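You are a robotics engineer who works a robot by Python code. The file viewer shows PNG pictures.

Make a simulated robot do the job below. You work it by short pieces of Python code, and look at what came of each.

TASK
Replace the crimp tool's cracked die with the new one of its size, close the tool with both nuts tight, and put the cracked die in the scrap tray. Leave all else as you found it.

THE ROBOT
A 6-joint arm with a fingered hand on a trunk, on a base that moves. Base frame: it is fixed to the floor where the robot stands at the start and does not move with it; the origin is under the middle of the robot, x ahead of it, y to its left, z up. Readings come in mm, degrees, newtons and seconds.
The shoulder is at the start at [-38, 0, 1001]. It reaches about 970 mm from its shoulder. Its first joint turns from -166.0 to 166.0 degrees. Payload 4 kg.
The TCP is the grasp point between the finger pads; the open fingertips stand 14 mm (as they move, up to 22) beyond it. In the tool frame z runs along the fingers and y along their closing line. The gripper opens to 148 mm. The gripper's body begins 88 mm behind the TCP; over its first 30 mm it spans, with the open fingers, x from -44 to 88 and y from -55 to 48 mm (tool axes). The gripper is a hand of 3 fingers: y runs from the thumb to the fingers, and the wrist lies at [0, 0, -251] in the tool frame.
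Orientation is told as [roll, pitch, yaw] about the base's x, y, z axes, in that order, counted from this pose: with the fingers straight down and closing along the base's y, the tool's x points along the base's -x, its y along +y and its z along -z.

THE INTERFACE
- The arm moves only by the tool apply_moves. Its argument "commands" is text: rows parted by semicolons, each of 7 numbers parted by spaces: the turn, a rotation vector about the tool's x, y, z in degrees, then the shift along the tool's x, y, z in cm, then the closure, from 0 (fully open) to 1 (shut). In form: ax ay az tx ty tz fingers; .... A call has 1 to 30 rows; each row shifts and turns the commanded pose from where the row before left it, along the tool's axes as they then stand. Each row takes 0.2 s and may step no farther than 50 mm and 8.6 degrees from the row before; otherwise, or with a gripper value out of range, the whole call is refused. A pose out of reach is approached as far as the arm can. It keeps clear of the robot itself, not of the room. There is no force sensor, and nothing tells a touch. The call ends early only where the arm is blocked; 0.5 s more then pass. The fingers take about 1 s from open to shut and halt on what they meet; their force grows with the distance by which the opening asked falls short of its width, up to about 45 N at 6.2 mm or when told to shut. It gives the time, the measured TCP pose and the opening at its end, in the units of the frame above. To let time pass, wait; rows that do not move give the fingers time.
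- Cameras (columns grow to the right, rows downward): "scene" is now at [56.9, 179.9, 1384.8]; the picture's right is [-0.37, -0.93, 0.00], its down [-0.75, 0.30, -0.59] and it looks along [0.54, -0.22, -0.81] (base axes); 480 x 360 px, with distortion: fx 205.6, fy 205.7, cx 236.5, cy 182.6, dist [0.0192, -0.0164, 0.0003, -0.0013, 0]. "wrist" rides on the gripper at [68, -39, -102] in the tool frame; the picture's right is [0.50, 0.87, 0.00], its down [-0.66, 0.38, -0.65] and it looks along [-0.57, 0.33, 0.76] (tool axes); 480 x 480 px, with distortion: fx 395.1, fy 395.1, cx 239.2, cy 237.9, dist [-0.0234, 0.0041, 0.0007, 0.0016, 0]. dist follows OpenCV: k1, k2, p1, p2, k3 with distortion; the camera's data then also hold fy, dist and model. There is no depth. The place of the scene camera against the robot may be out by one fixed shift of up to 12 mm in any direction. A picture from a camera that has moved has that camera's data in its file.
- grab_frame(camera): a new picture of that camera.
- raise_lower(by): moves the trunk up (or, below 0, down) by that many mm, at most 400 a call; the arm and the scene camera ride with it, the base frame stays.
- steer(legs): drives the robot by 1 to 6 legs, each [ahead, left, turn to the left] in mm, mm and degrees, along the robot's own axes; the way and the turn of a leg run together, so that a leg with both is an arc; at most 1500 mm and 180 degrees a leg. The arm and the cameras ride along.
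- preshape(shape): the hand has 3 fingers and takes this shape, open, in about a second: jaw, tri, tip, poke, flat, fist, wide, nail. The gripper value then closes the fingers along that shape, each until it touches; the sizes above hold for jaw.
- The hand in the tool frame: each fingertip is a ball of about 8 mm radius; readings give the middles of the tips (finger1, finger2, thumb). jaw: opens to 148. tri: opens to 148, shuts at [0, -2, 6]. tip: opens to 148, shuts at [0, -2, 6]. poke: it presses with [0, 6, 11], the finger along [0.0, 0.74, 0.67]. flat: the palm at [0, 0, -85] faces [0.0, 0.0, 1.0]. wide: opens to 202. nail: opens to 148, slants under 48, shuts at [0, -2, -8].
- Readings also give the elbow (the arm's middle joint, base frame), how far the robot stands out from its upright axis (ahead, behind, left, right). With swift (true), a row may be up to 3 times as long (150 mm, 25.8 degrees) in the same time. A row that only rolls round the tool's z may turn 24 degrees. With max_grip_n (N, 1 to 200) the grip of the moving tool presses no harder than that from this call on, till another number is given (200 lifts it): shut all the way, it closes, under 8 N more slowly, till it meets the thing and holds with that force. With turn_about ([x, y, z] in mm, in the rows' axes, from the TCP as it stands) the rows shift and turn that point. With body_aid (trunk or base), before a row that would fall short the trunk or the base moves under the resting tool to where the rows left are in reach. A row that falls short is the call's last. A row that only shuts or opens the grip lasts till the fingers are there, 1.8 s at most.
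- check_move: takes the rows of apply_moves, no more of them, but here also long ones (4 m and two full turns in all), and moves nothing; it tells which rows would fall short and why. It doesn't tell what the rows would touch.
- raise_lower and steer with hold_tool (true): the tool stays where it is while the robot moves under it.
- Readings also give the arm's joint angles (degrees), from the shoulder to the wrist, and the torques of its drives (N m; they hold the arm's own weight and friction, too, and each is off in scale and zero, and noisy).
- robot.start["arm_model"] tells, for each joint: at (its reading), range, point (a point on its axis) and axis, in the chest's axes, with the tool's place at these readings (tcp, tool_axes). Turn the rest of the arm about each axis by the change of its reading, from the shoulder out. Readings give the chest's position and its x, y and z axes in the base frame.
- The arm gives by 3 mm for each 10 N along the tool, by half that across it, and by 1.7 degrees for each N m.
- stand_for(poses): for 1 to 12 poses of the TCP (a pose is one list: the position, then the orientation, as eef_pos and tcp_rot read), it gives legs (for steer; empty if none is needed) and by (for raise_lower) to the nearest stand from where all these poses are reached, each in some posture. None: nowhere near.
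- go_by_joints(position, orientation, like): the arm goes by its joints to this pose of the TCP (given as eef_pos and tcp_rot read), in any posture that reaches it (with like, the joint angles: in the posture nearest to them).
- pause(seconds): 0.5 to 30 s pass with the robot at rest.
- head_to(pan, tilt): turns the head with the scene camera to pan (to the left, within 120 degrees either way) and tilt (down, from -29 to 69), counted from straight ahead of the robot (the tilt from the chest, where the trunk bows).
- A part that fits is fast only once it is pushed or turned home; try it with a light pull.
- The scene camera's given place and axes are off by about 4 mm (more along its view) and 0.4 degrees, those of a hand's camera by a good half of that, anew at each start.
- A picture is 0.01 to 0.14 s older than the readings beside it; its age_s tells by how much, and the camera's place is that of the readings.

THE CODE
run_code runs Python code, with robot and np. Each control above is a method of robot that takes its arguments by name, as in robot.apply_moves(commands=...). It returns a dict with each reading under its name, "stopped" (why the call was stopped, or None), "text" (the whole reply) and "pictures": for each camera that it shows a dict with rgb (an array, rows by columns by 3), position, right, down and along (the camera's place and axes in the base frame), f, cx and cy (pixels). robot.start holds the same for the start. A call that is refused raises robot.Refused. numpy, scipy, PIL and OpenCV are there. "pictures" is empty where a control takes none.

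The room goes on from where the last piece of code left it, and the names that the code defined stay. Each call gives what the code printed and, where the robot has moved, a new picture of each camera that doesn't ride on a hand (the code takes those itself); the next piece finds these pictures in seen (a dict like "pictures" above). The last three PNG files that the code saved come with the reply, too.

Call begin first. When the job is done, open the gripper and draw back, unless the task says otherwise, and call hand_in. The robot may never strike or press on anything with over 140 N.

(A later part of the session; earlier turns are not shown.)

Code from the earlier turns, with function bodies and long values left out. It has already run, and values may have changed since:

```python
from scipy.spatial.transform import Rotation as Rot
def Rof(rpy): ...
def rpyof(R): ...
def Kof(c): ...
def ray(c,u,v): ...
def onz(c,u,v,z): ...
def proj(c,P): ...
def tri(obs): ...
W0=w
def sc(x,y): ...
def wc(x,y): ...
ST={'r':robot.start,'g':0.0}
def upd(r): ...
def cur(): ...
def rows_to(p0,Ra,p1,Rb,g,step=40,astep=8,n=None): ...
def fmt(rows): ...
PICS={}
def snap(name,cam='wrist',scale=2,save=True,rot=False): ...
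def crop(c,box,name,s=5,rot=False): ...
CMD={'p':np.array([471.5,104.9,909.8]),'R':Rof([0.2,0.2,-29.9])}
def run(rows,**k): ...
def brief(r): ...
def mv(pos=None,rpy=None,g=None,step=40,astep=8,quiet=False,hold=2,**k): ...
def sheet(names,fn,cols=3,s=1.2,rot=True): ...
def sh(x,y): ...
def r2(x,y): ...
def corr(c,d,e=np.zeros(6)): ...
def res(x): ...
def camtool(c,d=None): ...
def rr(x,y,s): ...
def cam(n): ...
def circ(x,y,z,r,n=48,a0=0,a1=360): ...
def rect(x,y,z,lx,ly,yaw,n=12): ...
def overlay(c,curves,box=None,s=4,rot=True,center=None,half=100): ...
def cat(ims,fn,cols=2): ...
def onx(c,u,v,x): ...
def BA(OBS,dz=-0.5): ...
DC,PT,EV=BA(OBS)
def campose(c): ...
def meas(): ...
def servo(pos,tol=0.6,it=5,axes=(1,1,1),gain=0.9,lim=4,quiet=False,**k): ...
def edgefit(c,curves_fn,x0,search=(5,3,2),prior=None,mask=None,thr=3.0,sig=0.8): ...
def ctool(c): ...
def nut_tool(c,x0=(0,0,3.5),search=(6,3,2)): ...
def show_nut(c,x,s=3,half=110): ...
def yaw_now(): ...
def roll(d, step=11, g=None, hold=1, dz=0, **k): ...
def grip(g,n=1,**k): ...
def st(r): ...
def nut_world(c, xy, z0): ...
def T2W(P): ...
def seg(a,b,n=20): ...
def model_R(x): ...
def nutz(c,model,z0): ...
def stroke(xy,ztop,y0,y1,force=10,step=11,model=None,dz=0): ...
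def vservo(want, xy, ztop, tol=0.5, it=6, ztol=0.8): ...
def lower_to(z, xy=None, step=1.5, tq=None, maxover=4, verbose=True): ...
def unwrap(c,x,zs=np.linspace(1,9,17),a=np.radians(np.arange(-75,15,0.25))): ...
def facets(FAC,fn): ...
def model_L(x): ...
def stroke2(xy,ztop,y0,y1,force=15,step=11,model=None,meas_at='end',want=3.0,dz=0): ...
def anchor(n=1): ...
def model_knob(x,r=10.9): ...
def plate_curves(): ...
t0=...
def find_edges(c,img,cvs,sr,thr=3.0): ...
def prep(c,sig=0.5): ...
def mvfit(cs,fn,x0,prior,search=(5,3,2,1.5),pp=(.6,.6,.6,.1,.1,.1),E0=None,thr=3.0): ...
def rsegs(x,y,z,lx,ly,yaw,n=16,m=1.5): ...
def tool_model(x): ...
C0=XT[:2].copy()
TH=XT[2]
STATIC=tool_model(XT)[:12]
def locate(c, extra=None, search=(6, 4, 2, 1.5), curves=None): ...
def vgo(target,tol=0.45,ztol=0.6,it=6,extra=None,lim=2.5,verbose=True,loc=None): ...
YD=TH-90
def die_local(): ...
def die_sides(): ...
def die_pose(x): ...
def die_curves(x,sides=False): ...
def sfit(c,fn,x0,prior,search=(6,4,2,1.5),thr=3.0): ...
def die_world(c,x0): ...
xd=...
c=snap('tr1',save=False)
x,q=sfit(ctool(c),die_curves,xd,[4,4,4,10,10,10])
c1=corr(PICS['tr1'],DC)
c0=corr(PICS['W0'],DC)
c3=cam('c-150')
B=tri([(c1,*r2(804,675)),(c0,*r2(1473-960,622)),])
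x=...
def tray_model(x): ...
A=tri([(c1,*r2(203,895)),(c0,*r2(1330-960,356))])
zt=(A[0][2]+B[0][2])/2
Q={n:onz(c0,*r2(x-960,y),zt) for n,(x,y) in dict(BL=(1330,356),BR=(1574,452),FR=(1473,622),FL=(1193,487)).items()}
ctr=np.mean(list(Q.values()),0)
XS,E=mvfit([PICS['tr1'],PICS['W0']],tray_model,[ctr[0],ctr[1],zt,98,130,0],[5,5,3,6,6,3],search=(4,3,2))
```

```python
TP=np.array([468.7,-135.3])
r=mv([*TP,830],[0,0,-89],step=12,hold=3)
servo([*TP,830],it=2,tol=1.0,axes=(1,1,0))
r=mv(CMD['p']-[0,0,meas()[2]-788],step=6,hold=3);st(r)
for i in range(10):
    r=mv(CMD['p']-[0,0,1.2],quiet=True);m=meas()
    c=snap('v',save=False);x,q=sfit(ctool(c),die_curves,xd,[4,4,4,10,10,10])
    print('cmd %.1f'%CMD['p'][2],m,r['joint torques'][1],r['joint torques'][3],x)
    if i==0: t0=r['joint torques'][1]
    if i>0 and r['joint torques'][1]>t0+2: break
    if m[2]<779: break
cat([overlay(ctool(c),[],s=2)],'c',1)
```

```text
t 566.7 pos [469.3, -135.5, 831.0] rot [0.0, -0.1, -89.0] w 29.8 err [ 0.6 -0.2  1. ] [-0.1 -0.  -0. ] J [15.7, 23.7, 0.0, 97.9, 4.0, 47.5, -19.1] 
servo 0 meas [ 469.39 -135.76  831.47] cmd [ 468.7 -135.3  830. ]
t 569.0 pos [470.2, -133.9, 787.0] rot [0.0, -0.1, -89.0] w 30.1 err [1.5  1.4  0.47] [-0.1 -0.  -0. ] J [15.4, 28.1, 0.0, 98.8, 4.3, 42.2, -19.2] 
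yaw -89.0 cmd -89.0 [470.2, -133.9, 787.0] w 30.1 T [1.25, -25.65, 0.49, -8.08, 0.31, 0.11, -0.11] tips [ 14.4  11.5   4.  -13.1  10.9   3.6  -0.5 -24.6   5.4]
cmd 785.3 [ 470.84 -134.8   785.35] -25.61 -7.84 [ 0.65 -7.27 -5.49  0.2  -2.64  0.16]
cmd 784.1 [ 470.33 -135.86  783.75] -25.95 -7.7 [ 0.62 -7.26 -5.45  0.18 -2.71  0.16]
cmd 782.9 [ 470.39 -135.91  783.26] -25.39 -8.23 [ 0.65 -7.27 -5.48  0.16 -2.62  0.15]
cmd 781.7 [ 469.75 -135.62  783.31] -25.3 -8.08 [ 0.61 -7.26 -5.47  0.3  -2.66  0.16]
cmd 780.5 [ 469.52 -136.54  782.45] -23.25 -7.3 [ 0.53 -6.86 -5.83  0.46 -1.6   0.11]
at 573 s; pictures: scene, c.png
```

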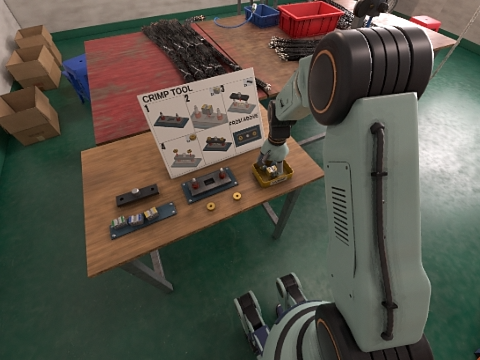

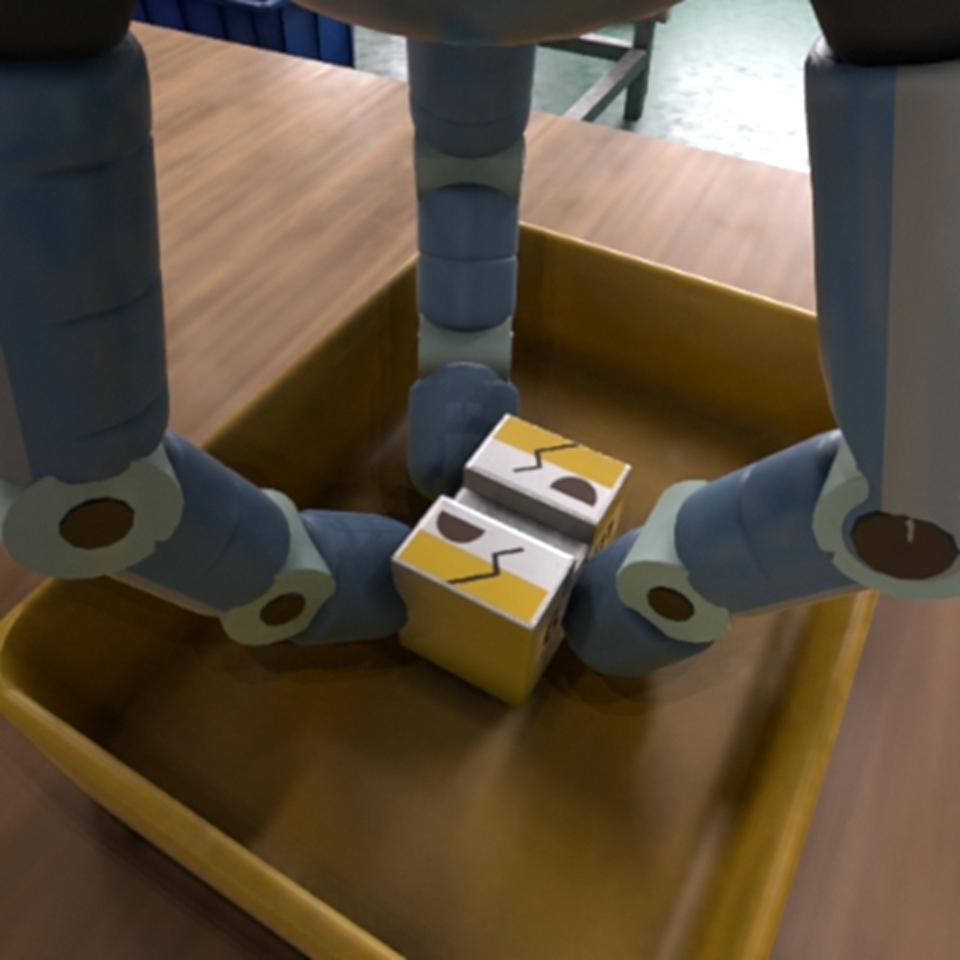

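```python
r=grip(0.715,2);st(r)
r=mv(CMD['p']+[0,0,30],step=5,quiet=True)
r=mv(CMD['p']+[0,0,60],step=15)
ims=[overlay(ctool(snap('v',save=False)),[],s=2)]
r=mv([C0[0],C0[1],875],[0,0,YD],step=30,g=0.3)
r=mv([C0[0],C0[1],848],step=10,g=0.2,hold=4)
snap('pk1',save=False)
roll(60,step=20,hold=4);snap('pk2',save=False)
roll(60,step=20,hold=4);snap('pk3',save=False)
def pocket_model(x): return STATIC+rsegs(x[0],x[1],778.45,x[2],x[3],TH,16)
XP,E=mvfit([PICS[n] for n in ('pk1','pk2','pk3')],pocket_model,[C0[0],C0[1],26,38],[2,2,3,3],search=(6,4,2,1.5),pp=(1.5,1.5,1.5,.12,.12,.12));print(XP-[*C0,0,0])
for i,n in enumerate(('pk1','pk2','pk3')): ims.append(overlay(corr(PICS[n],DC,E[i]),pocket_model(XP)[12:] if i!=1 else [],s=8,center=np.r_[C0,776],half=60))
cat(ims,'c')
```

```text
yaw -89.0 cmd -89.0 [469.1, -134.5, 781.1] w 41.1 T [1.17, -24.54, 0.73, -7.28, 0.27, 0.09, -0.12] tips [ 24.   13.8   5.7 -23.3  15.5   5.6   0.6 -28.9   6.3]
t 577.1 pos [470.1, -135.8, 871.6] rot [0.0, -0.1, -89.0] w 41.3 err [ 1.4  -0.5   1.07] [-0.1 -0.  -0. ] J [16.0, 20.4, 0.0, 95.9, 3.7, 52.8, -18.9] 
t 579.5 pos [503.6, 104.1, 873.1] rot [0.0, 0.1, -86.5] w 101.0 err [-0.57  0.21 -1.9 ] [ 0.1   0.01 -0.06] J [-11.6, 23.5, 0.0, 89.6, -2.7, 55.9, 9.3] 
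t 580.9 pos [505.0, 104.2, 847.8] rot [0.0, 0.1, -86.5] w 117.9 err [ 0.83  0.31 -0.2 ] [ 0.1   0.01 -0.06] J [-11.4, 25.7, 0.0, 90.6, -2.6, 52.7, 9.2] 
[-0.07 -0.11 24.9  36.91]
at 584 s; pictures: scene, c.png
```

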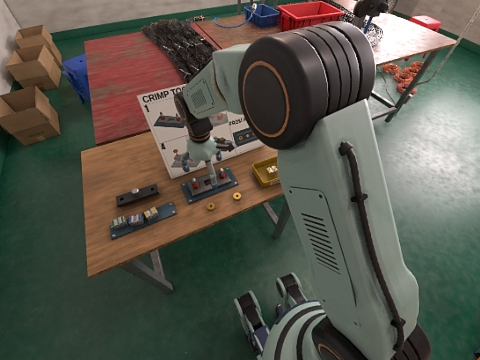

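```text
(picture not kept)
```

```python
POCK=pocket_model(XP)[12:]
r=mv([C0[0],C0[1],880],step=15,quiet=True)
r=mv([445,318,870],step=30,quiet=True)
r=mv([445,318,838],step=10,hold=4)
snap('y1',save=False)
roll(-60,step=20,hold=4);snap('y2',save=False)
roll(104-yaw_now(),step=20,hold=4);snap('y3',save=False);brief(ST['r'])
c=cam('r1')
for n,pts in dict(yel=[(611,526),(742,502),(786,573),(643,607)],blu=[(424,518),(570,532),(565,614),(407,598)]).items():
    P=np.array([onz(c,*r2(*p),789.2) for p in pts]);d=(P[0]-P[1]+P[3]-P[2]);print(n,P.mean(0),np.degrees(np.arctan2(-d[0],d[1])))
    if n=='yel': y0=[*P.mean(0),np.degrees(np.arctan2(-d[0],d[1]))]
    else: b0=[*P.mean(0),np.degrees(np.arctan2(-d[0],d[1]))]
def die_w(x,k=None):
    Rm=Rot.from_euler('z',x[3],degrees=True).as_matrix();return [c_@Rm.T+x[:3] for c_ in die_local()[:k]]
def two(x): return die_w(x[:4])+die_w(x[4:],8)
vs=['r1','y1','y2','y3']
XY,E=mvfit([PICS[n] for n in vs],two,y0+b0,[3,3,2,4]*2,search=(6,4,2,1.5));print(XY,E)
cat([overlay(corr(PICS[n],DC,E[i]),two(XY),s=4,center=XY[:3]+[0,20,-5],half=110) for i,n in enumerate(vs)],'c')
```

```text
t 588.8 pos [445.2, 317.3, 838.0] rot [-0.1, -0.2, 33.6] w 117.9 err [ 0.2 -0.7 -0. ] [ 0.03 -0.22  0.04] J [-34.9, 31.6, 0.0, 84.5, -8.1, 54.7, -84.6] 
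t 592.6 pos [446.3, 317.3, 838.7] rot [0.0, -0.1, 104.0] w 117.9 err [ 1.3 -0.7  0.7] [0.1  0.02 0.  ] J [-34.8, 31.7, 0.0, 84.2, -7.6, 55.1, -155.3] 
yel [450.02 318.36 789.2 ] 13.789175522984449
blu [446.06 367.65 789.2 ] -6.7620533261535245
[448.62 319.34 790.95  13.7  444.81 368.35 791.1   -6.78] [[-0.01  0.42 -0.41  0.01 -0.04 -0.03]
 [ 0.5  -0.2   0.5   0.02 -0.01 -0.01]
 [ 0.06 -0.81 -0.48 -0.02 -0.04 -0.05]
 [-0.34  0.46 -0.28 -0.02  0.02  0.1 ]]
at 593 s; pictures: scene, c.png
```

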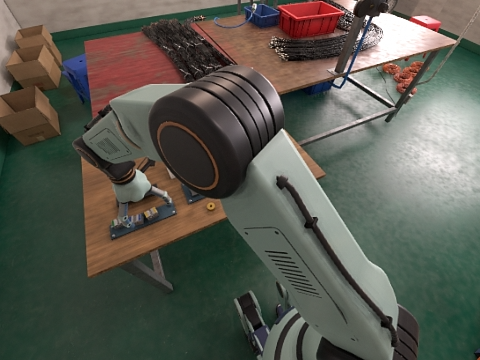

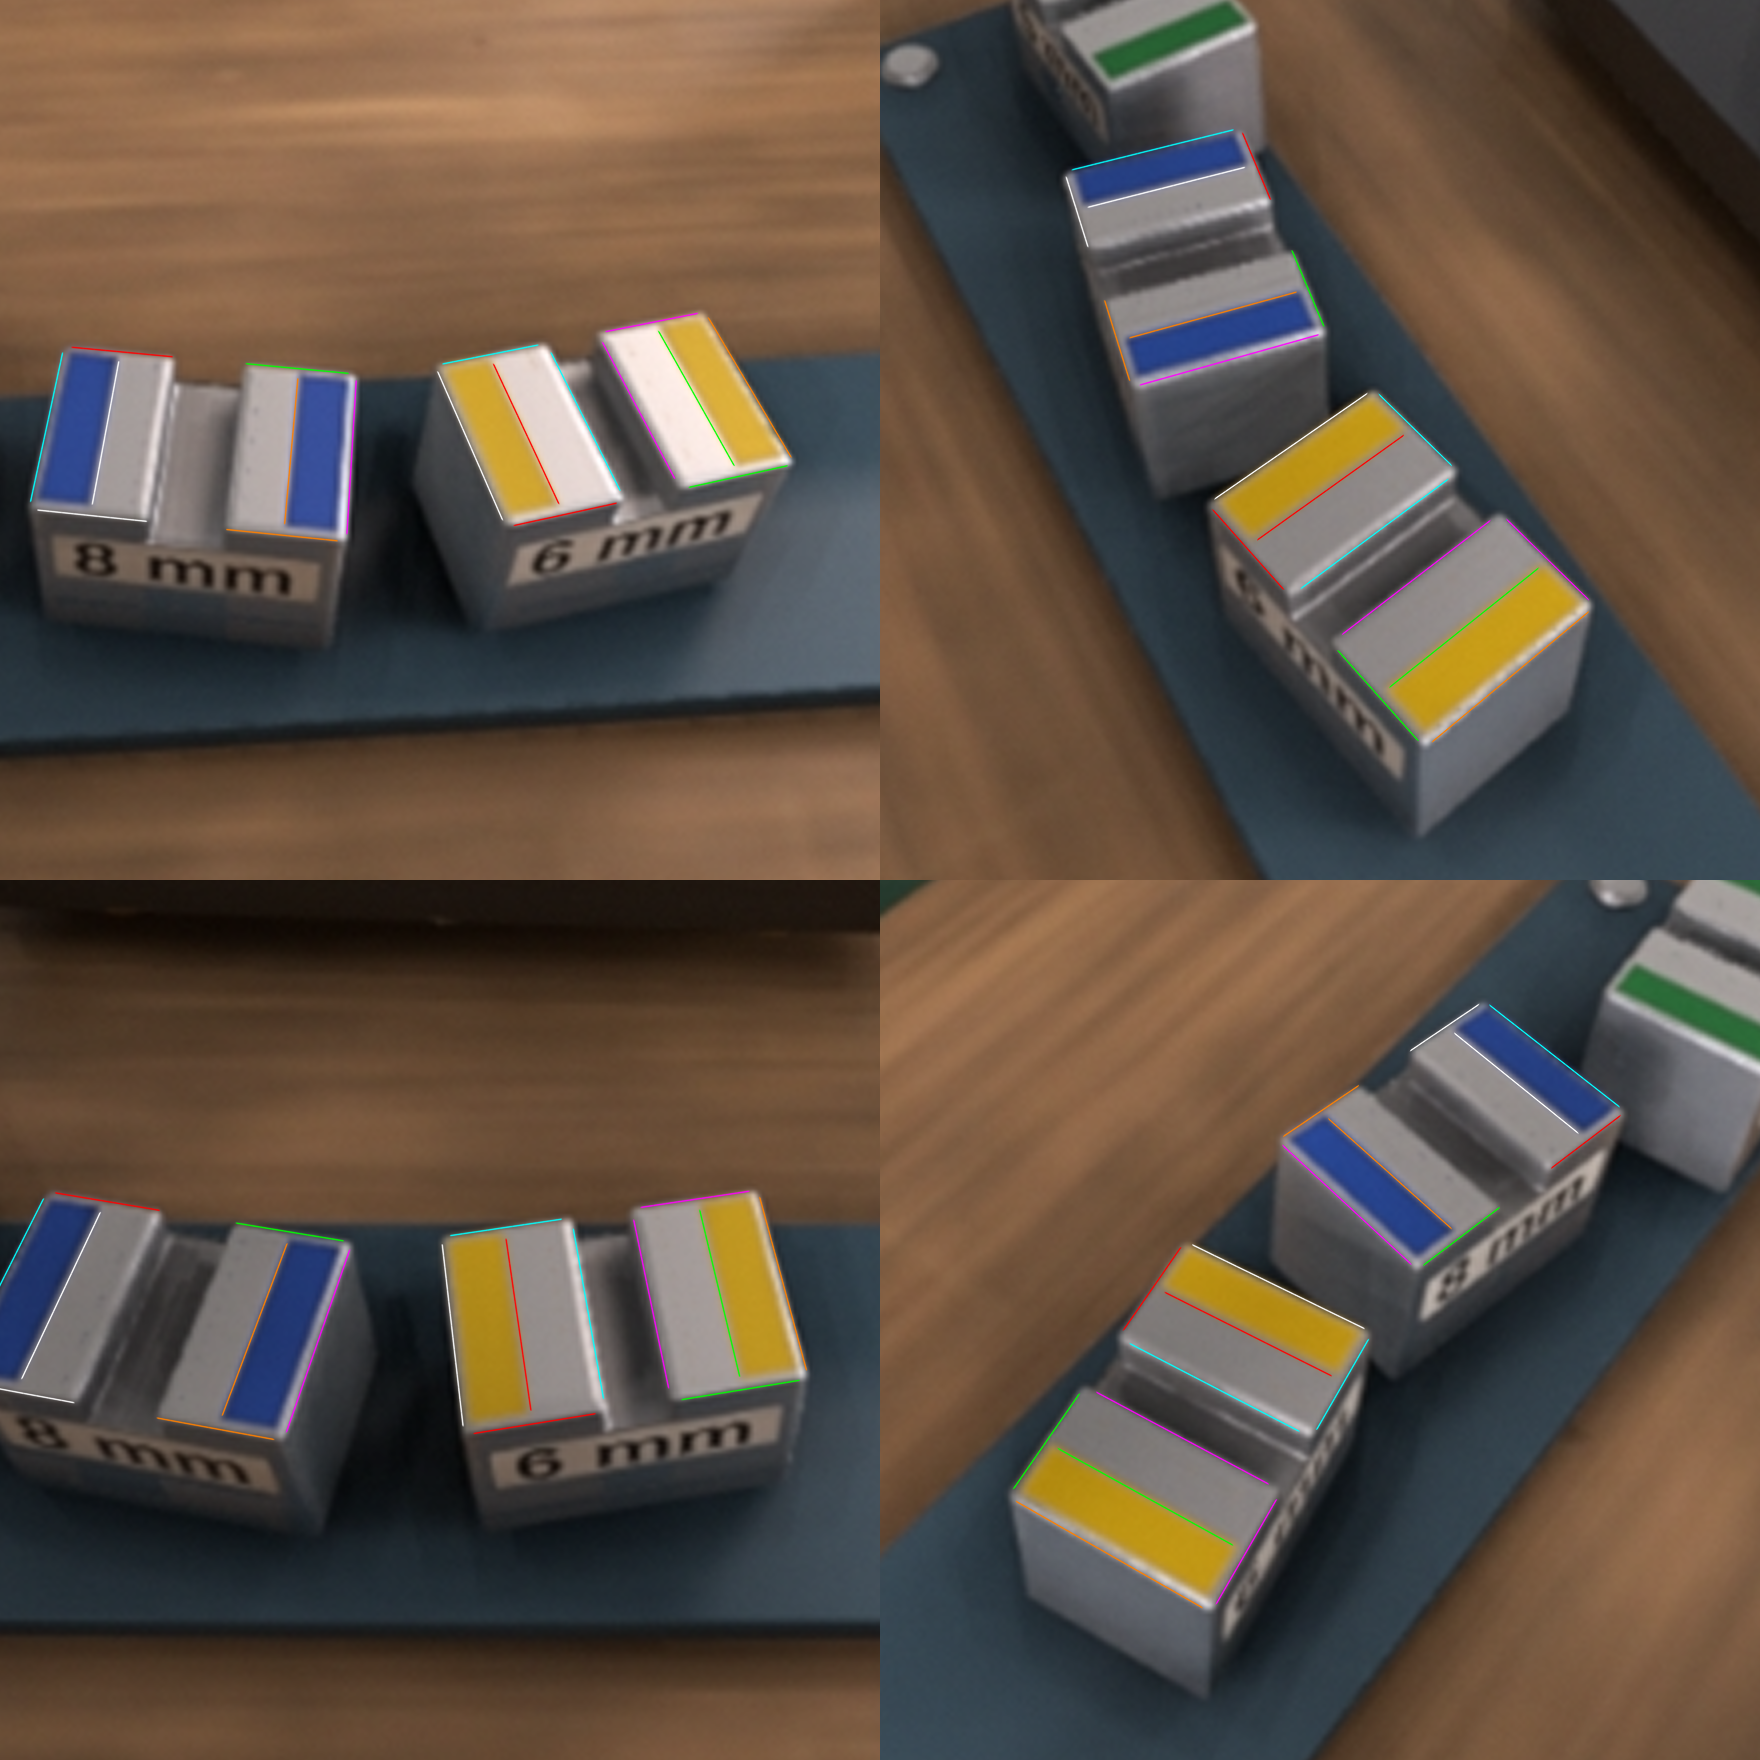

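```python
a=np.radians(XY[3]);GY=np.r_[XY[:2]-7*np.array([np.cos(a),np.sin(a)]),790.5]
r=mv([GY[0],GY[1],838],[0,0,XY[3]+90],g=0.69,hold=4)
r=mv([GY[0],GY[1],814],step=6,hold=3)
def die_in_tool(c,Pw,prior=(4,4,4,1,1,3)):
    pc,Rc=campose(c);pm=(pc+c['tcp'][0])/2
    return sfit(ctool(c),die_curves,np.r_[Rc.T@(Pw-pm),0,0,0],prior,search=(7,4,2,1.5))
def dservo(want,Pw,tol=0.5,ztol=0.7,it=5):
    for i in range(it+1):
        c=snap('v',save=False);x,q=die_in_tool(c,Pw)
        e=campose(c)[1]@(x[:3]-np.array(want));print('  ',x,q)
        if (np.abs(e[:2]).max()<tol and abs(e[2])<ztol) or i==it: break
        mv(CMD['p']+0.85*np.clip(e,-2.5,2.5),quiet=True,hold=3)
    return x,c
x,c=dservo([0,-7,23],XY[:3],ztol=2,tol=0.7)
ims=[overlay(ctool(c),die_curves(x,True),s=3,center=[0,-3,15],half=130)]
r=mv(CMD['p']-[0,0,x[2]-1.0],step=4,hold=3);st(r)
x,c=dservo([0,-7,-0.5],XY[:3])
ims.append(overlay(ctool(c),die_curves(x,True),s=3,center=[0,-3,5],half=130))
cat(ims,'c')
```

```text
t 594.1 pos [443.2, 317.7, 839.3] rot [0.0, -0.1, 103.9] w 49.1 err [1.38 0.02 1.3 ] [0.1  0.02 0.2 ] J [-34.9, 31.3, 0.0, 84.9, -7.7, 54.8, -155.1] 
t 595.8 pos [441.8, 317.2, 815.1] rot [0.0, -0.1, 103.9] w 44.9 err [-0.02 -0.48  1.1 ] [0.1  0.02 0.2 ] J [-34.7, 33.2, 0.0, 85.9, -7.9, 51.9, -154.8] 
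   [ 1.31 -6.89 25.39  0.29  0.26 -0.29] (94, 128)
   [ 0.46 -7.47 23.52  0.22  0.33 -0.31] (98, 128)
t 598.6 pos [443.2, 317.3, 790.4] rot [0.0, -0.1, 103.9] w 44.9 err [1.21 0.72 0.95] [0.1  0.02 0.2 ] J [-34.2, 35.3, 0.0, 86.4, -8.2, 49.2, -154.9] 
yaw 103.9 cmd 103.7 [443.2, 317.3, 790.4] w 44.9 T [-2.06, -27.02, 0.51, -8.17, 0.25, 0.03, -0.05] tips [ 27.9  15.1   5.2 -26.6  15.1   6.   -0.6 -30.6   5.6]
   [-0.94 -6.05  0.81  0.26  0.06 -0.25] (90, 128)
   [ 0.05 -7.31 -0.76  0.29  0.04 -0.26] (92, 128)
at 600 s; pictures: scene, c.png
```

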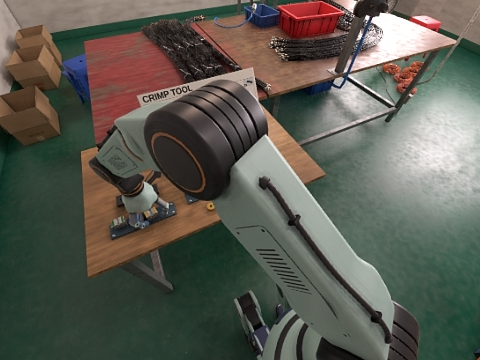

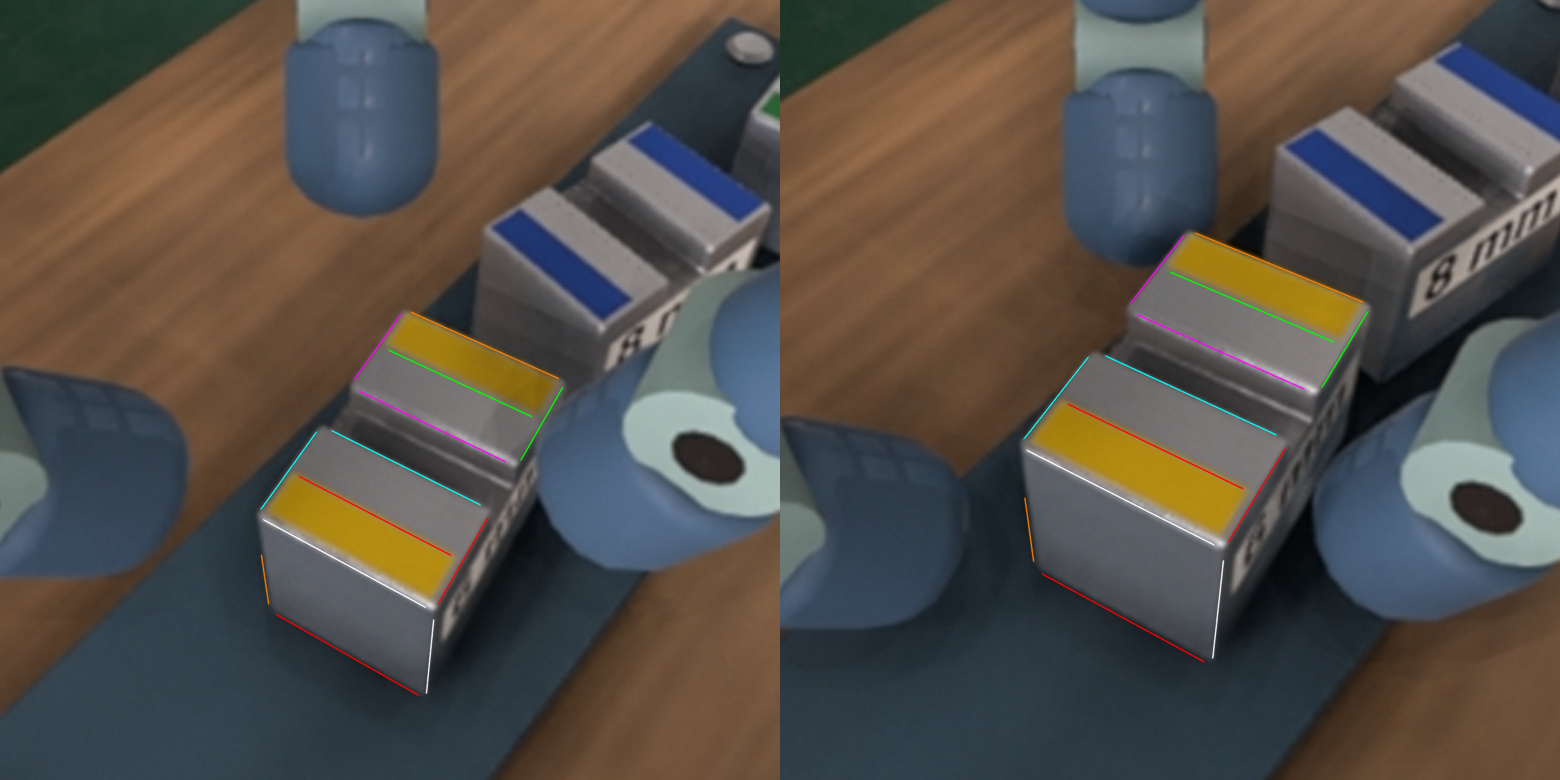

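```python
def die_curves(x,sides=False):
    t,Rm=die_pose(x);return [c_@Rm.T+t for c_ in die_local()+(die_sides() if sides else [])]
def inhand(c,x0): return sfit(ctool(c),lambda x:die_curves(x,True),x0,[4,4,4,10,10,10])
DH=25.7
r=grip(1.0,2,max_grip_n=7);st(r)
xd,q=inhand(snap('v',save=False),x);print(xd,q)
for i in range(3):
    r=mv(CMD['p']+[0,0,3],quiet=True,step=1.5,hold=2);st(r)
    xd,q=inhand(snap('v',save=False),xd);print(xd,q)
cat([overlay(ctool(PICS['v']),die_curves(xd,True),s=4,center=[0,-3,5],half=120)],'c',1)
```

```text
yaw 103.9 cmd 103.7 [441.6, 316.0, 788.8] w 29.7 T [-2.52, -27.25, 0.53, -8.24, 0.28, 0.05, -0.11] tips [ 16.6  12.4   6.7 -16.9  11.3   5.5   0.3 -23.3   6.3]
[-2.1  -6.15 -0.48 -0.15 -0.11 -4.56] (120, 166)
yaw 103.9 cmd 103.7 [441.7, 316.0, 790.8] w 31.1 T [-2.31, -28.06, 0.77, -9.09, 0.22, 0.08, -0.1] tips [ 17.5  11.9   6.1 -17.5  10.2   4.7  -0.3 -25.3   6.2]
[-2.13 -6.68 -0.48  0.29 -0.76 -3.72] (119, 166)
yaw 103.9 cmd 103.7 [441.4, 317.5, 795.3] w 28.3 T [-2.44, -27.42, 0.53, -8.95, 0.25, 0.04, -0.03] tips [ 14.9   7.7   3.8 -18.8  10.3   5.9   1.  -20.4   4.8]
[-0.81 -6.97 -2.26 -1.4  -2.95 -7.69] (28, 166)
yaw 103.9 cmd 103.7 [441.4, 318.1, 797.2] w 28.2 T [-2.68, -27.99, 0.72, -9.22, 0.25, 0.07, -0.04] tips [ 14.4   7.    3.9 -19.2  10.1   6.4   1.  -20.4   4.8]
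[ -4.94  -5.84   3.07  -2.48 -19.46 -14.55] (45, 166)
at 604 s; pictures: scene, c.png
```

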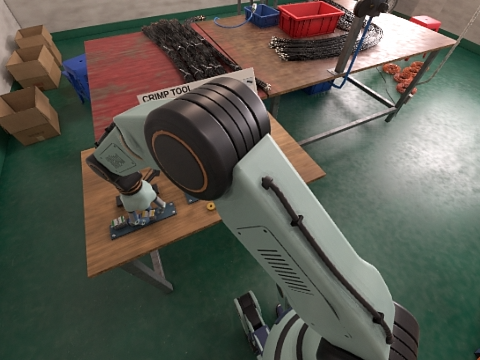

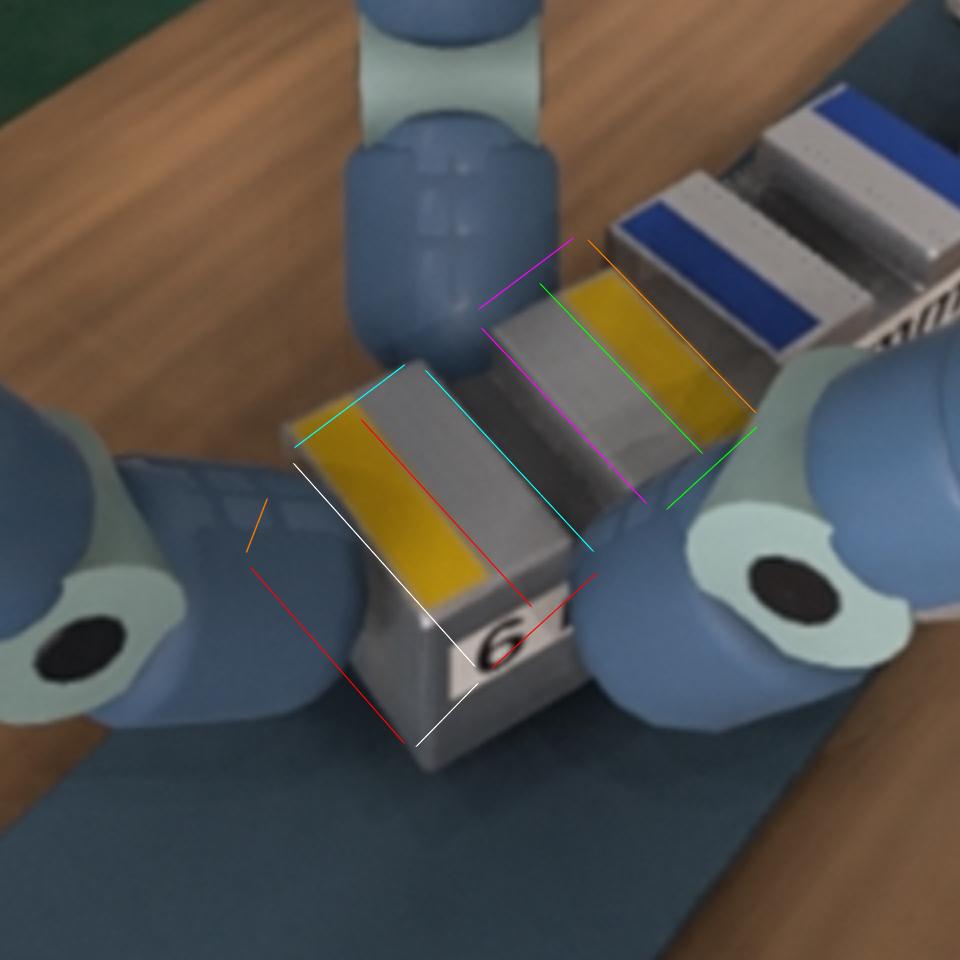

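```python
c=snap('v',save=False)
best=None
for yw in (-24,-28,-32):
    for dx in (-8,-5):
        x,q=inhand(c,[dx,-5.5,-0.5,0,0,yw])
        if best is None or q[0]>best[1][0]: best=(x,q)
xd,q=best;print(xd,q)
def die_from_readings(c,xd):
    pc,Rc=campose(c);pm=(pc+c['tcp'][0])/2;t,Rm=die_pose(xd)
    return pm+Rc@t,Rc@Rm
Pw,Rw=die_from_readings(c,xd);print(Pw,Rot.from_matrix(Rw).as_euler('xyz',degrees=True))
cat([overlay(ctool(c),die_curves(xd,True),s=4,center=[0,-3,5],half=120)],'d',1)
```

```text
[ -6.66  -4.24   5.09  -0.23  -0.24 -27.11] (103, 166)
[444.38 325.87 792.89] [ -0.2   -0.39 166.81]
at 604 s; pictures: d.png
```

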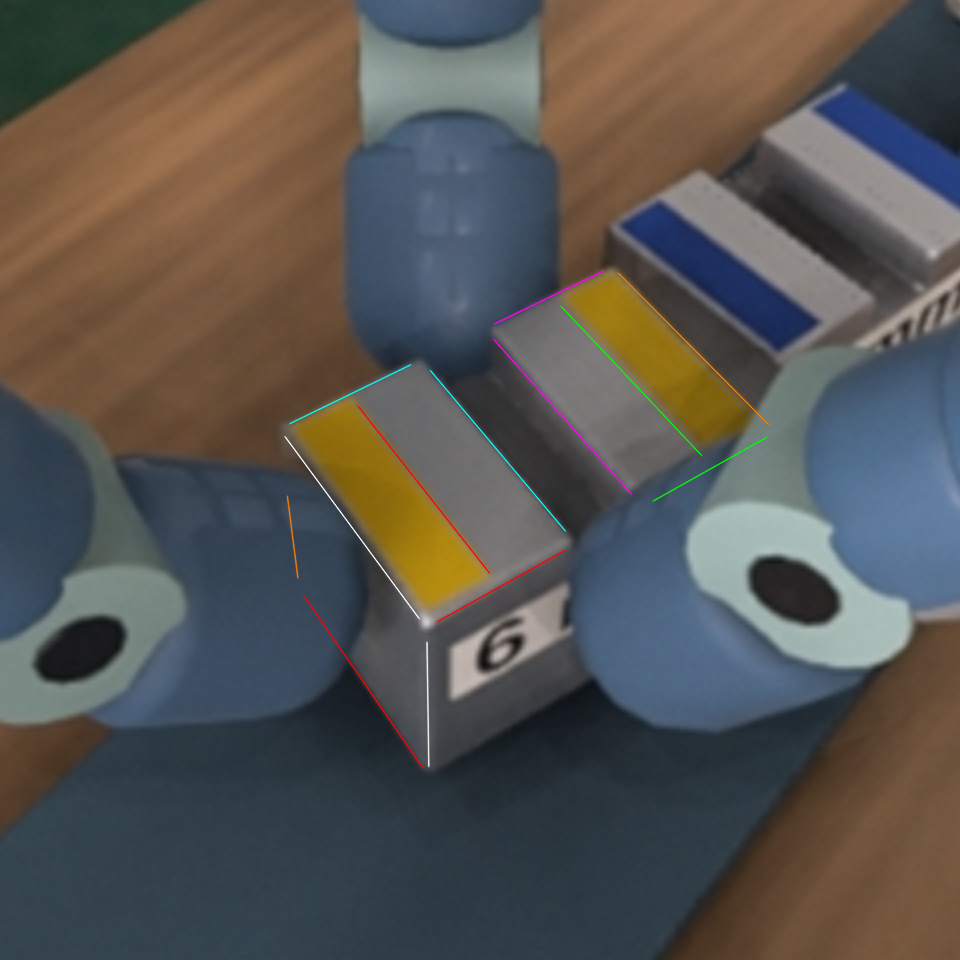

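```python
r=mv(CMD['p']+[6.5,-33,0.5],step=3,hold=3);st(r)
xd,q=inhand(snap('v',save=False),xd);Pw,Rw=die_from_readings(PICS['v'],xd);print(xd,q,Pw)
z0=xd[2];t0=r['joint torques'][1]
for i in range(8):
    r=mv(CMD['p']-[0,0,1.0],quiet=True,hold=3)
    xd,q=inhand(snap('v',save=False),xd);Pw,Rw=die_from_readings(PICS['v'],xd);print(xd,q,Pw,r['joint torques'][1])
    if xd[2]<z0-0.25 or (Pw[2]<791.5 and r['joint torques'][1]>t0+3): break
r=grip(0.62,2)
r=mv(CMD['p']+[0,0,40],step=6,hold=3)
snap('y4',save=False)
roll(-104,step=20,hold=4);snap('y5',save=False)
roll(-103,step=20,hold=4);snap('y6',save=False);brief(ST['r'])
vs=['y4','y5','y6']
XY2,E=mvfit([PICS[n] for n in vs],two,[Pw[0],Pw[1],790.9,-13.2]+list(XY[4:]),[3,3,1,4]*2,search=(7,4,2,1.5));print(XY2,XY[4:])
cat([overlay(corr(PICS[n],DC,E[i]),two(XY2),s=3,center=XY2[:3]+[0,20,-5],half=140) for i,n in enumerate(vs)],'c')
```

```text
t 607.3 pos [448.5, 285.7, 801.2] rot [0.0, -0.3, 103.8] w 23.3 err [0.98 1.54 3.36] [0.29 0.07 0.1 ] J [-31.3, 32.5, 0.0, 89.3, -7.4, 48.6, -158.2] 
yaw 103.8 cmd 103.7 [448.5, 285.7, 801.2] w 23.3 T [-0.22, -21.46, 0.81, -5.65, -0.25, 0.19, -0.11] tips [ 10.2   5.1   2.3 -14.7   7.9   3.9  -0.2 -16.3   4.1]
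[ -7.82  -2.61   9.15  -1.43  -3.36 -27.04] (41, 166) [449.11 293.93 792.5 ]
[ -9.53  -2.25  11.28  -2.25 -10.63 -28.61] (55, 166) [448.84 295.23 790.32] -20.26
[ -9.35  -2.21  10.71  -3.22 -13.41 -27.81] (41, 166) [448.63 295.06 790.83] -19.76
[ -9.96  -2.04  11.28   0.02  -8.02 -25.56] (40, 166) [448.45 296.15 790.17] -18.17
t 613.5 pos [446.4, 285.0, 835.7] rot [0.1, -0.1, 103.8] w 56.4 err [-1.12  0.84  0.86] [0.07 0.12 0.1 ] J [-31.7, 29.5, 0.0, 88.5, -7.3, 52.6, -158.3] 
t 617.7 pos [448.1, 285.1, 835.4] rot [0.3, 0.4, -103.1] w 56.4 err [0.58 0.94 0.56] [ 0.32 -0.38  0.2 ] J [-31.7, 29.4, 0.0, 88.8, -7.4, 52.1, 48.9] 
[450.55 295.44 791.28 -17.91 444.45 368.39 791.27  -6.67] [444.81 368.35 791.1   -6.78]
at 618 s; pictures: scene, c.png
```

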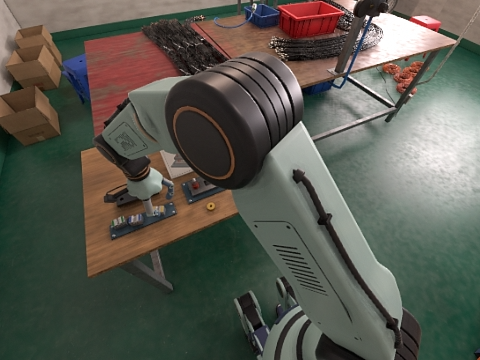

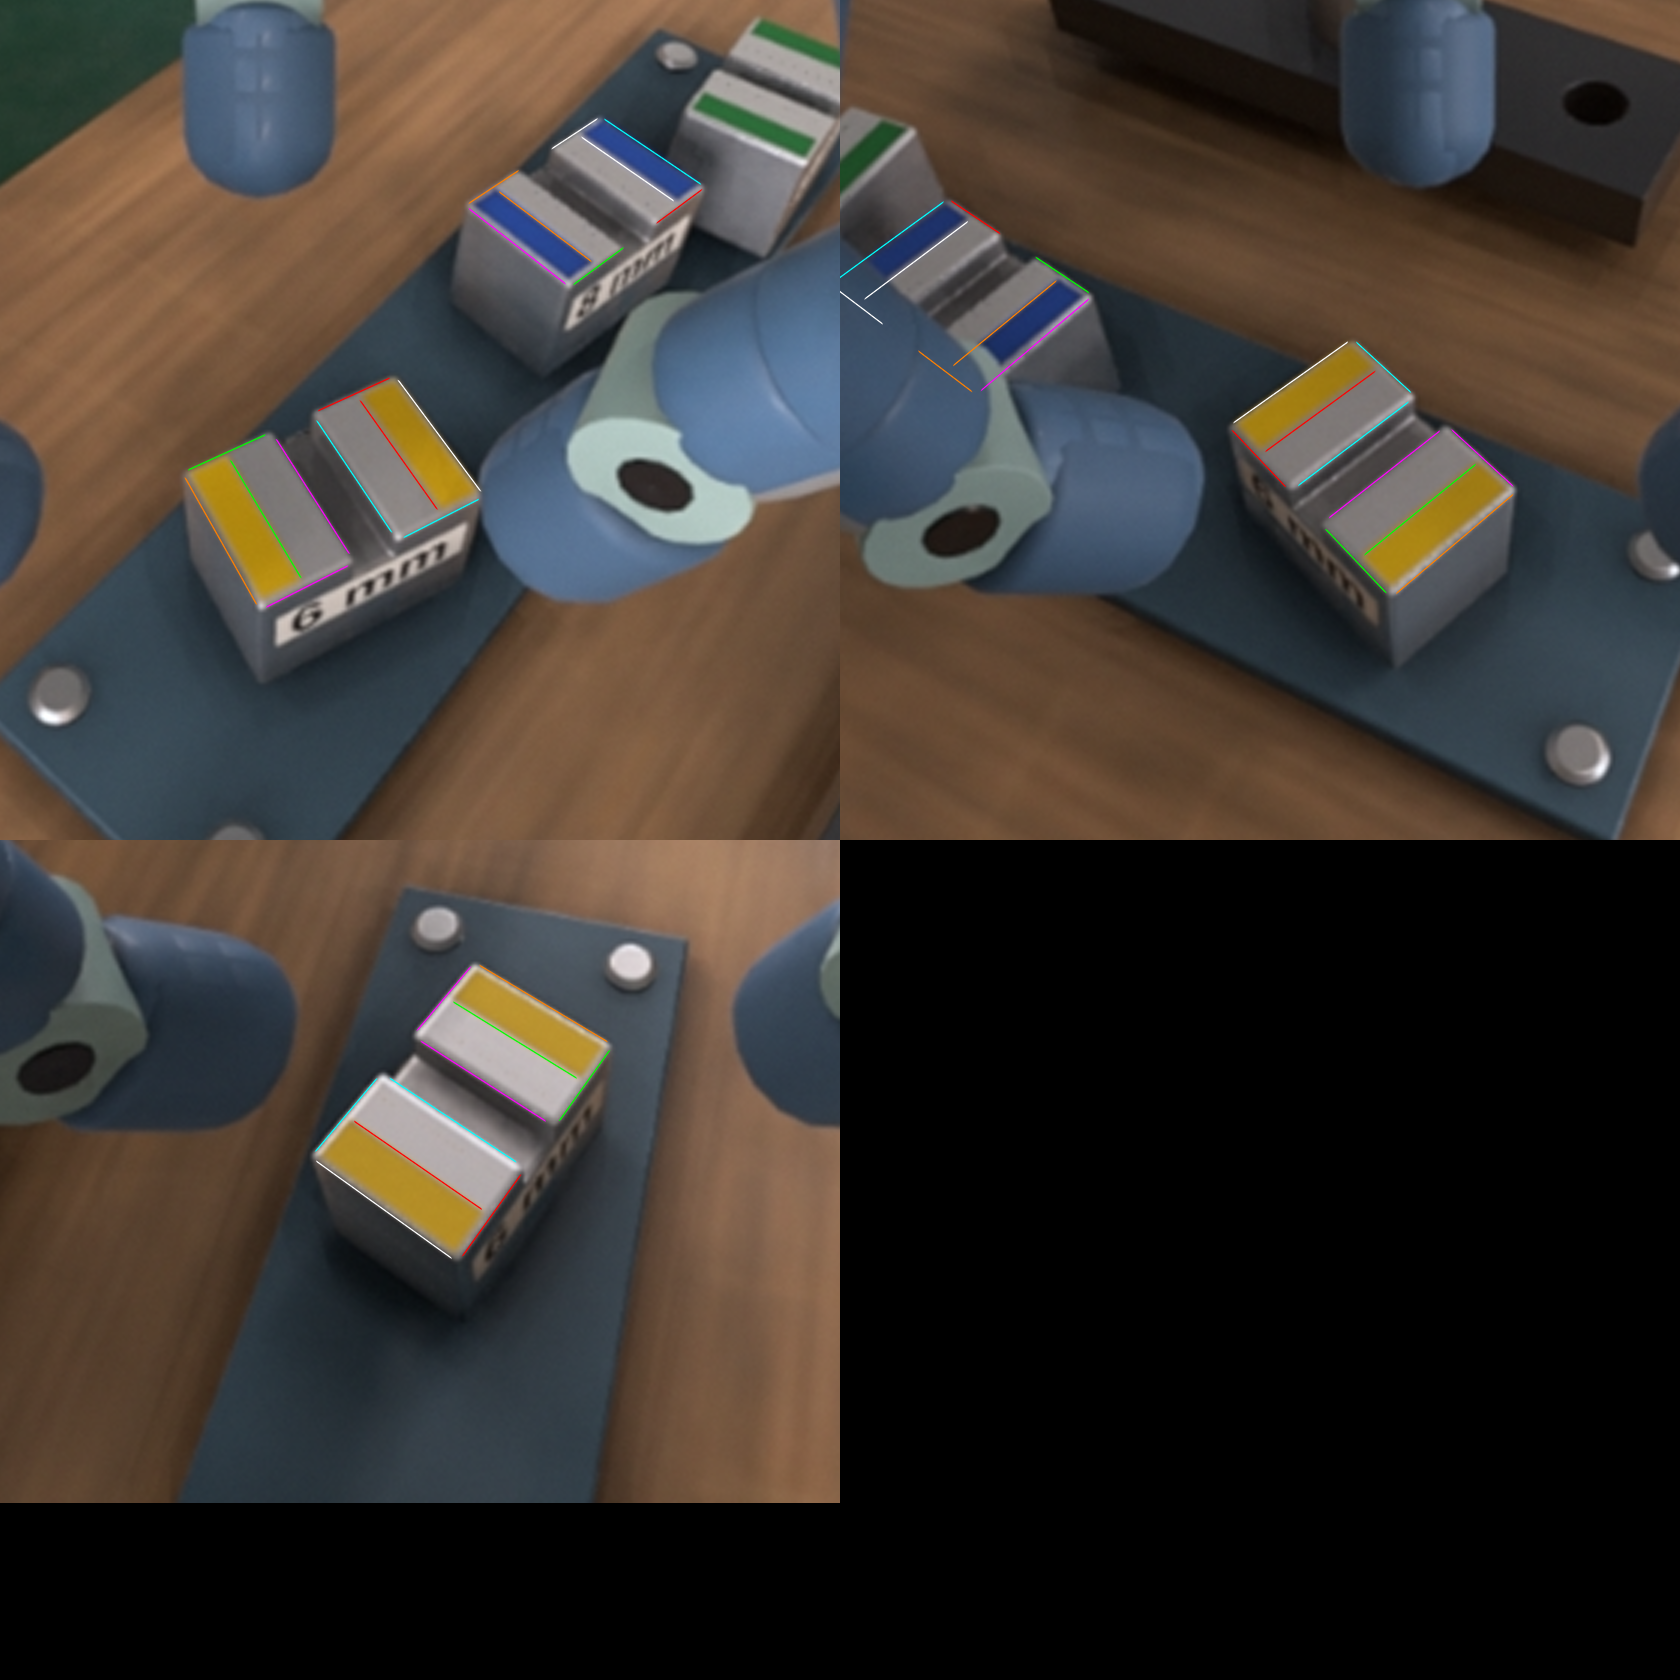

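```python
def grasp_die(Pd,yawd,off=5.3,top=-4.5,force=7):
    a=np.radians(yawd);G_=np.r_[Pd[:2]+off*np.array([np.cos(a),np.sin(a)]),Pd[2]+top]
    mv([G_[0],G_[1],max(CMD['p'][2],Pd[2]+22)],[0,0,yawd-90],g=0.67,hold=4,step=10)
    mv([G_[0],G_[1],Pd[2]+22],step=6,hold=3)
    x,c=dservo([0,-off,22],Pd,ztol=2,tol=0.7)
    mv(CMD['p']-[0,0,x[2]-top-0.8],step=4,hold=3)
    x,c=dservo([0,-off,top],Pd,tol=0.35,ztol=0.8,it=7)
    return x,c
x,c=grasp_die(XY2[:3],XY2[3])
ims=[overlay(ctool(c),die_curves(x,True),s=3,center=[0,-3,5],half=130)]
r=grip(1.0,2,max_grip_n=7);st(r)
xd,q=inhand(snap('v',save=False),x+[0,-1,0,0,0,0]);print(xd,q)
ims.append(overlay(ctool(PICS['v']),die_curves(xd,True),s=3,center=[0,-3,5],half=130))
cat(ims,'c')
```

```text
t 619.0 pos [456.3, 294.7, 835.5] rot [0.0, 0.3, -107.7] w 47.6 err [0.7  0.89 0.66] [ 0.29 -0.09  0.21] J [-32.1, 31.0, 0.0, 85.6, -7.4, 53.8, 53.7] 
t 620.5 pos [455.4, 294.9, 813.5] rot [0.0, 0.3, -107.7] w 47.5 err [-0.2   1.09  0.22] [ 0.29 -0.09  0.21] J [-31.9, 32.9, 0.0, 86.4, -7.6, 51.1, 53.9] 
   [-0.13 -4.68 22.94 -0.01  0.16 -0.28] (112, 128)
t 622.6 pos [455.7, 293.6, 787.2] rot [0.0, 0.3, -107.7] w 47.5 err [ 0.1  -0.21  0.56] [ 0.29 -0.09  0.21] J [-31.6, 35.0, 0.0, 87.1, -7.9, 48.2, 54.0] 
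   [ 0.41 -4.32 -2.16  0.2   0.01 -0.17] (112, 128)
   [-0.22 -6.   -4.62  0.3   0.06 -0.17] (112, 128)
   [-0.31 -4.95 -4.49  0.26 -0.   -0.17] (113, 128)
   [ 0.77 -5.91 -4.52  0.28  0.06 -0.17] (113, 128)
   [-0.34 -4.97 -4.53  0.3   0.02 -0.17] (113, 128)
   [ 0.75 -5.9  -4.5   0.27  0.05 -0.19] (113, 128)
   [ 0.63 -4.86 -4.44  0.28  0.01 -0.17] (112, 128)
   [-0.41 -4.92 -5.41  0.31 -0.   -0.17] (113, 128)
yaw -107.7 cmd -107.9 [457.1, 295.0, 784.9] w 28.8 T [-1.71, -27.24, 0.17, -8.34, 0.33, 0.06, -0.13] tips [ 17.1   9.7   3.8 -18.7  12.2   5.2  -0.7 -20.3   6.3]
[-1.45 -6.18 -5.85 -2.73 -1.84  0.11] (37, 166)
at 631 s; pictures: scene, c.png
```

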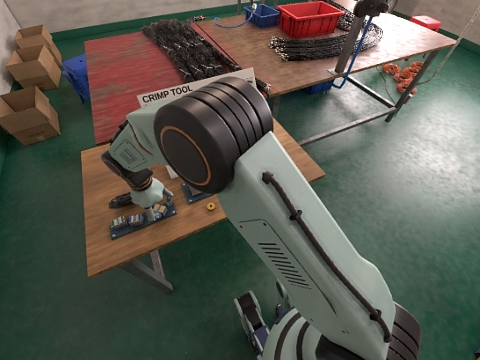

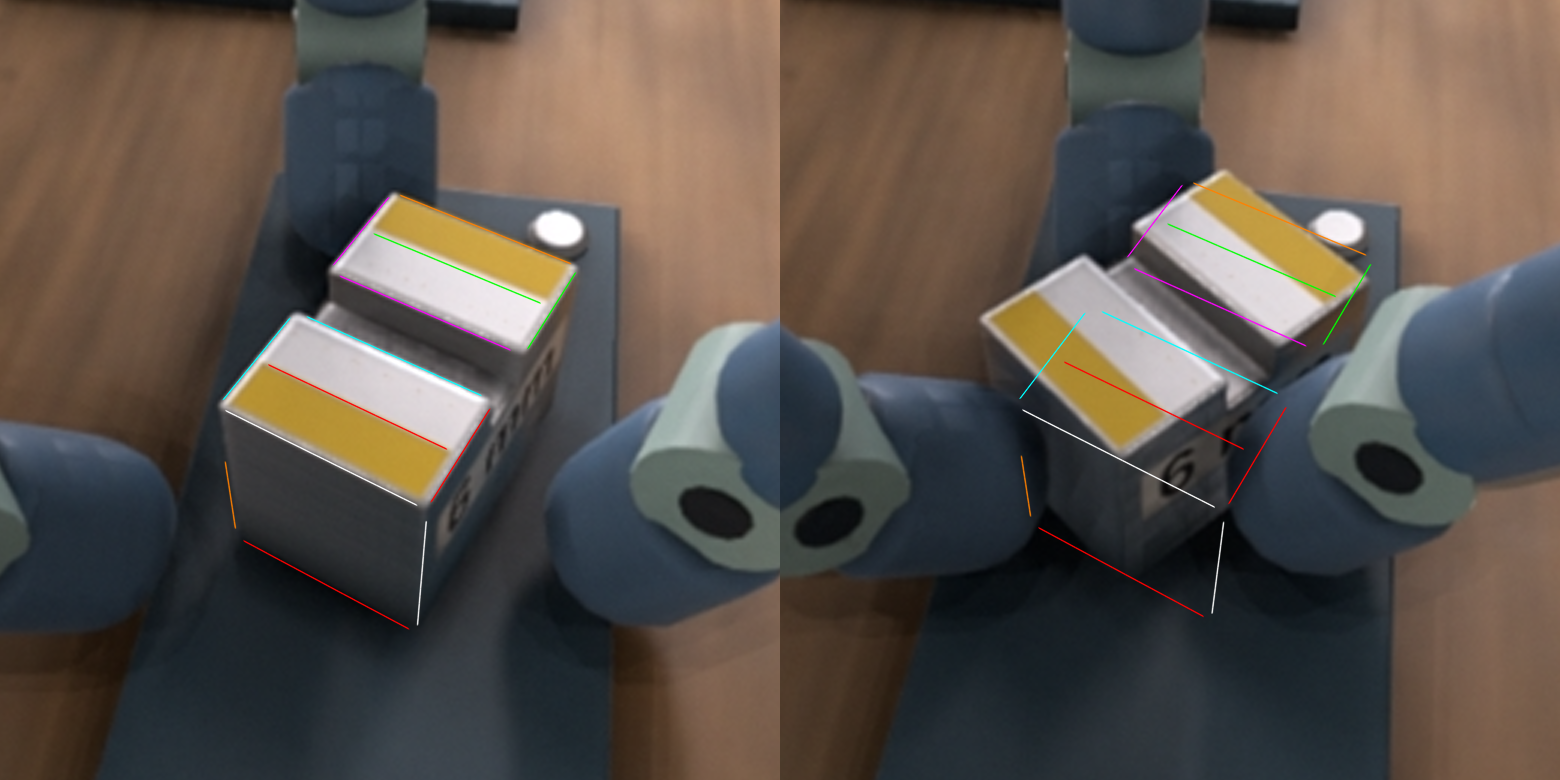

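```python
r=grip(0.62,2)
r=mv(CMD['p']+[0,0,42],step=6,hold=4)
def find_die(c,P0,yaws,z=791.1):
    best=None
    for yw in yaws:
      for d in ([0,0],[3,0],[-3,0],[0,3],[0,-3]):
        x,q=sfit(corr(c,DC),die_w,[P0[0]+d[0],P0[1]+d[1],z,yw],[5,5,1,8],search=(7,4,2,1.5))
        if best is None or q[0]>best[1][0]: best=(x,q)
    return best
c=snap('y7',save=False);x,q=find_die(c,XY2[:2],[-32,-40,-46]);print(x,q)
roll(60,step=20,hold=4);snap('y8',save=False)
vs=['y7','y8']
XY3,E=mvfit([PICS[n] for n in vs],two,list(x)+list(XY[4:]),[3,3,1,4]*2,search=(5,3,2,1.5));print(XY3)
def finger_pts(tcp,yaw,r):
    out=[]
    for ang,dj in ((yaw-90,10),(yaw+30,16),(yaw+150,16)):
        u=np.array([np.cos(np.radians(ang)),np.sin(np.radians(ang)),0])
        a=tcp+u*r+[0,0,-6];b=tcp+u*(r+dj)+[0,0,10];c_=tcp+u*(r+28)+[0,0,39]
        out.append(np.vstack([seg(a,b,8),seg(b,c_,10)]))
    return np.vstack(out)
def boxdist(P,x):
    Q=(P-x[:3])@Rot.from_euler('z',x[3],degrees=True).as_matrix()+[0,0,13]
    return np.linalg.norm(np.maximum(np.abs(Q)-[12,18,13],0),axis=1).min()
for flip in (0,180):
    yw=XY3[3]+flip;a=np.radians(yw);G_=np.r_[XY3[:2]-7.5*np.array([np.cos(a),np.sin(a)]),XY3[2]-4.5]
    print(flip,yw-90,'clear blue',boxdist(finger_pts(G_,yw-90,34.5),XY3[4:])-10,'own',boxdist(finger_pts(G_,yw-90,34.5),XY3[:4])-10)
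cat([overlay(corr(PICS[n],DC,E[i]),two(XY3),s=3,center=XY3[:3]+[0,10,-5],half=130) for i,n in enumerate(vs)],'c')
```

```text
t 634.3 pos [458.5, 295.3, 825.3] rot [0.0, 0.3, -107.7] w 57.1 err [ 2.32  0.16 -1.44] [ 0.29 -0.09  0.21] J [-32.0, 32.0, 0.0, 85.6, -7.4, 52.8, 53.6] 
[453.52 291.19 791.31 -37.71] (113, 128)
[453.68 290.98 791.03 -37.73 445.69 368.05 791.06  -6.79]
0 -127.72893019870348 clear blue 24.8283505949966 own 1.8778764305630808
180 52.271069801296505 clear blue 7.355098199355201 own 1.8778764305631164
at 636 s; pictures: scene, c.png
```

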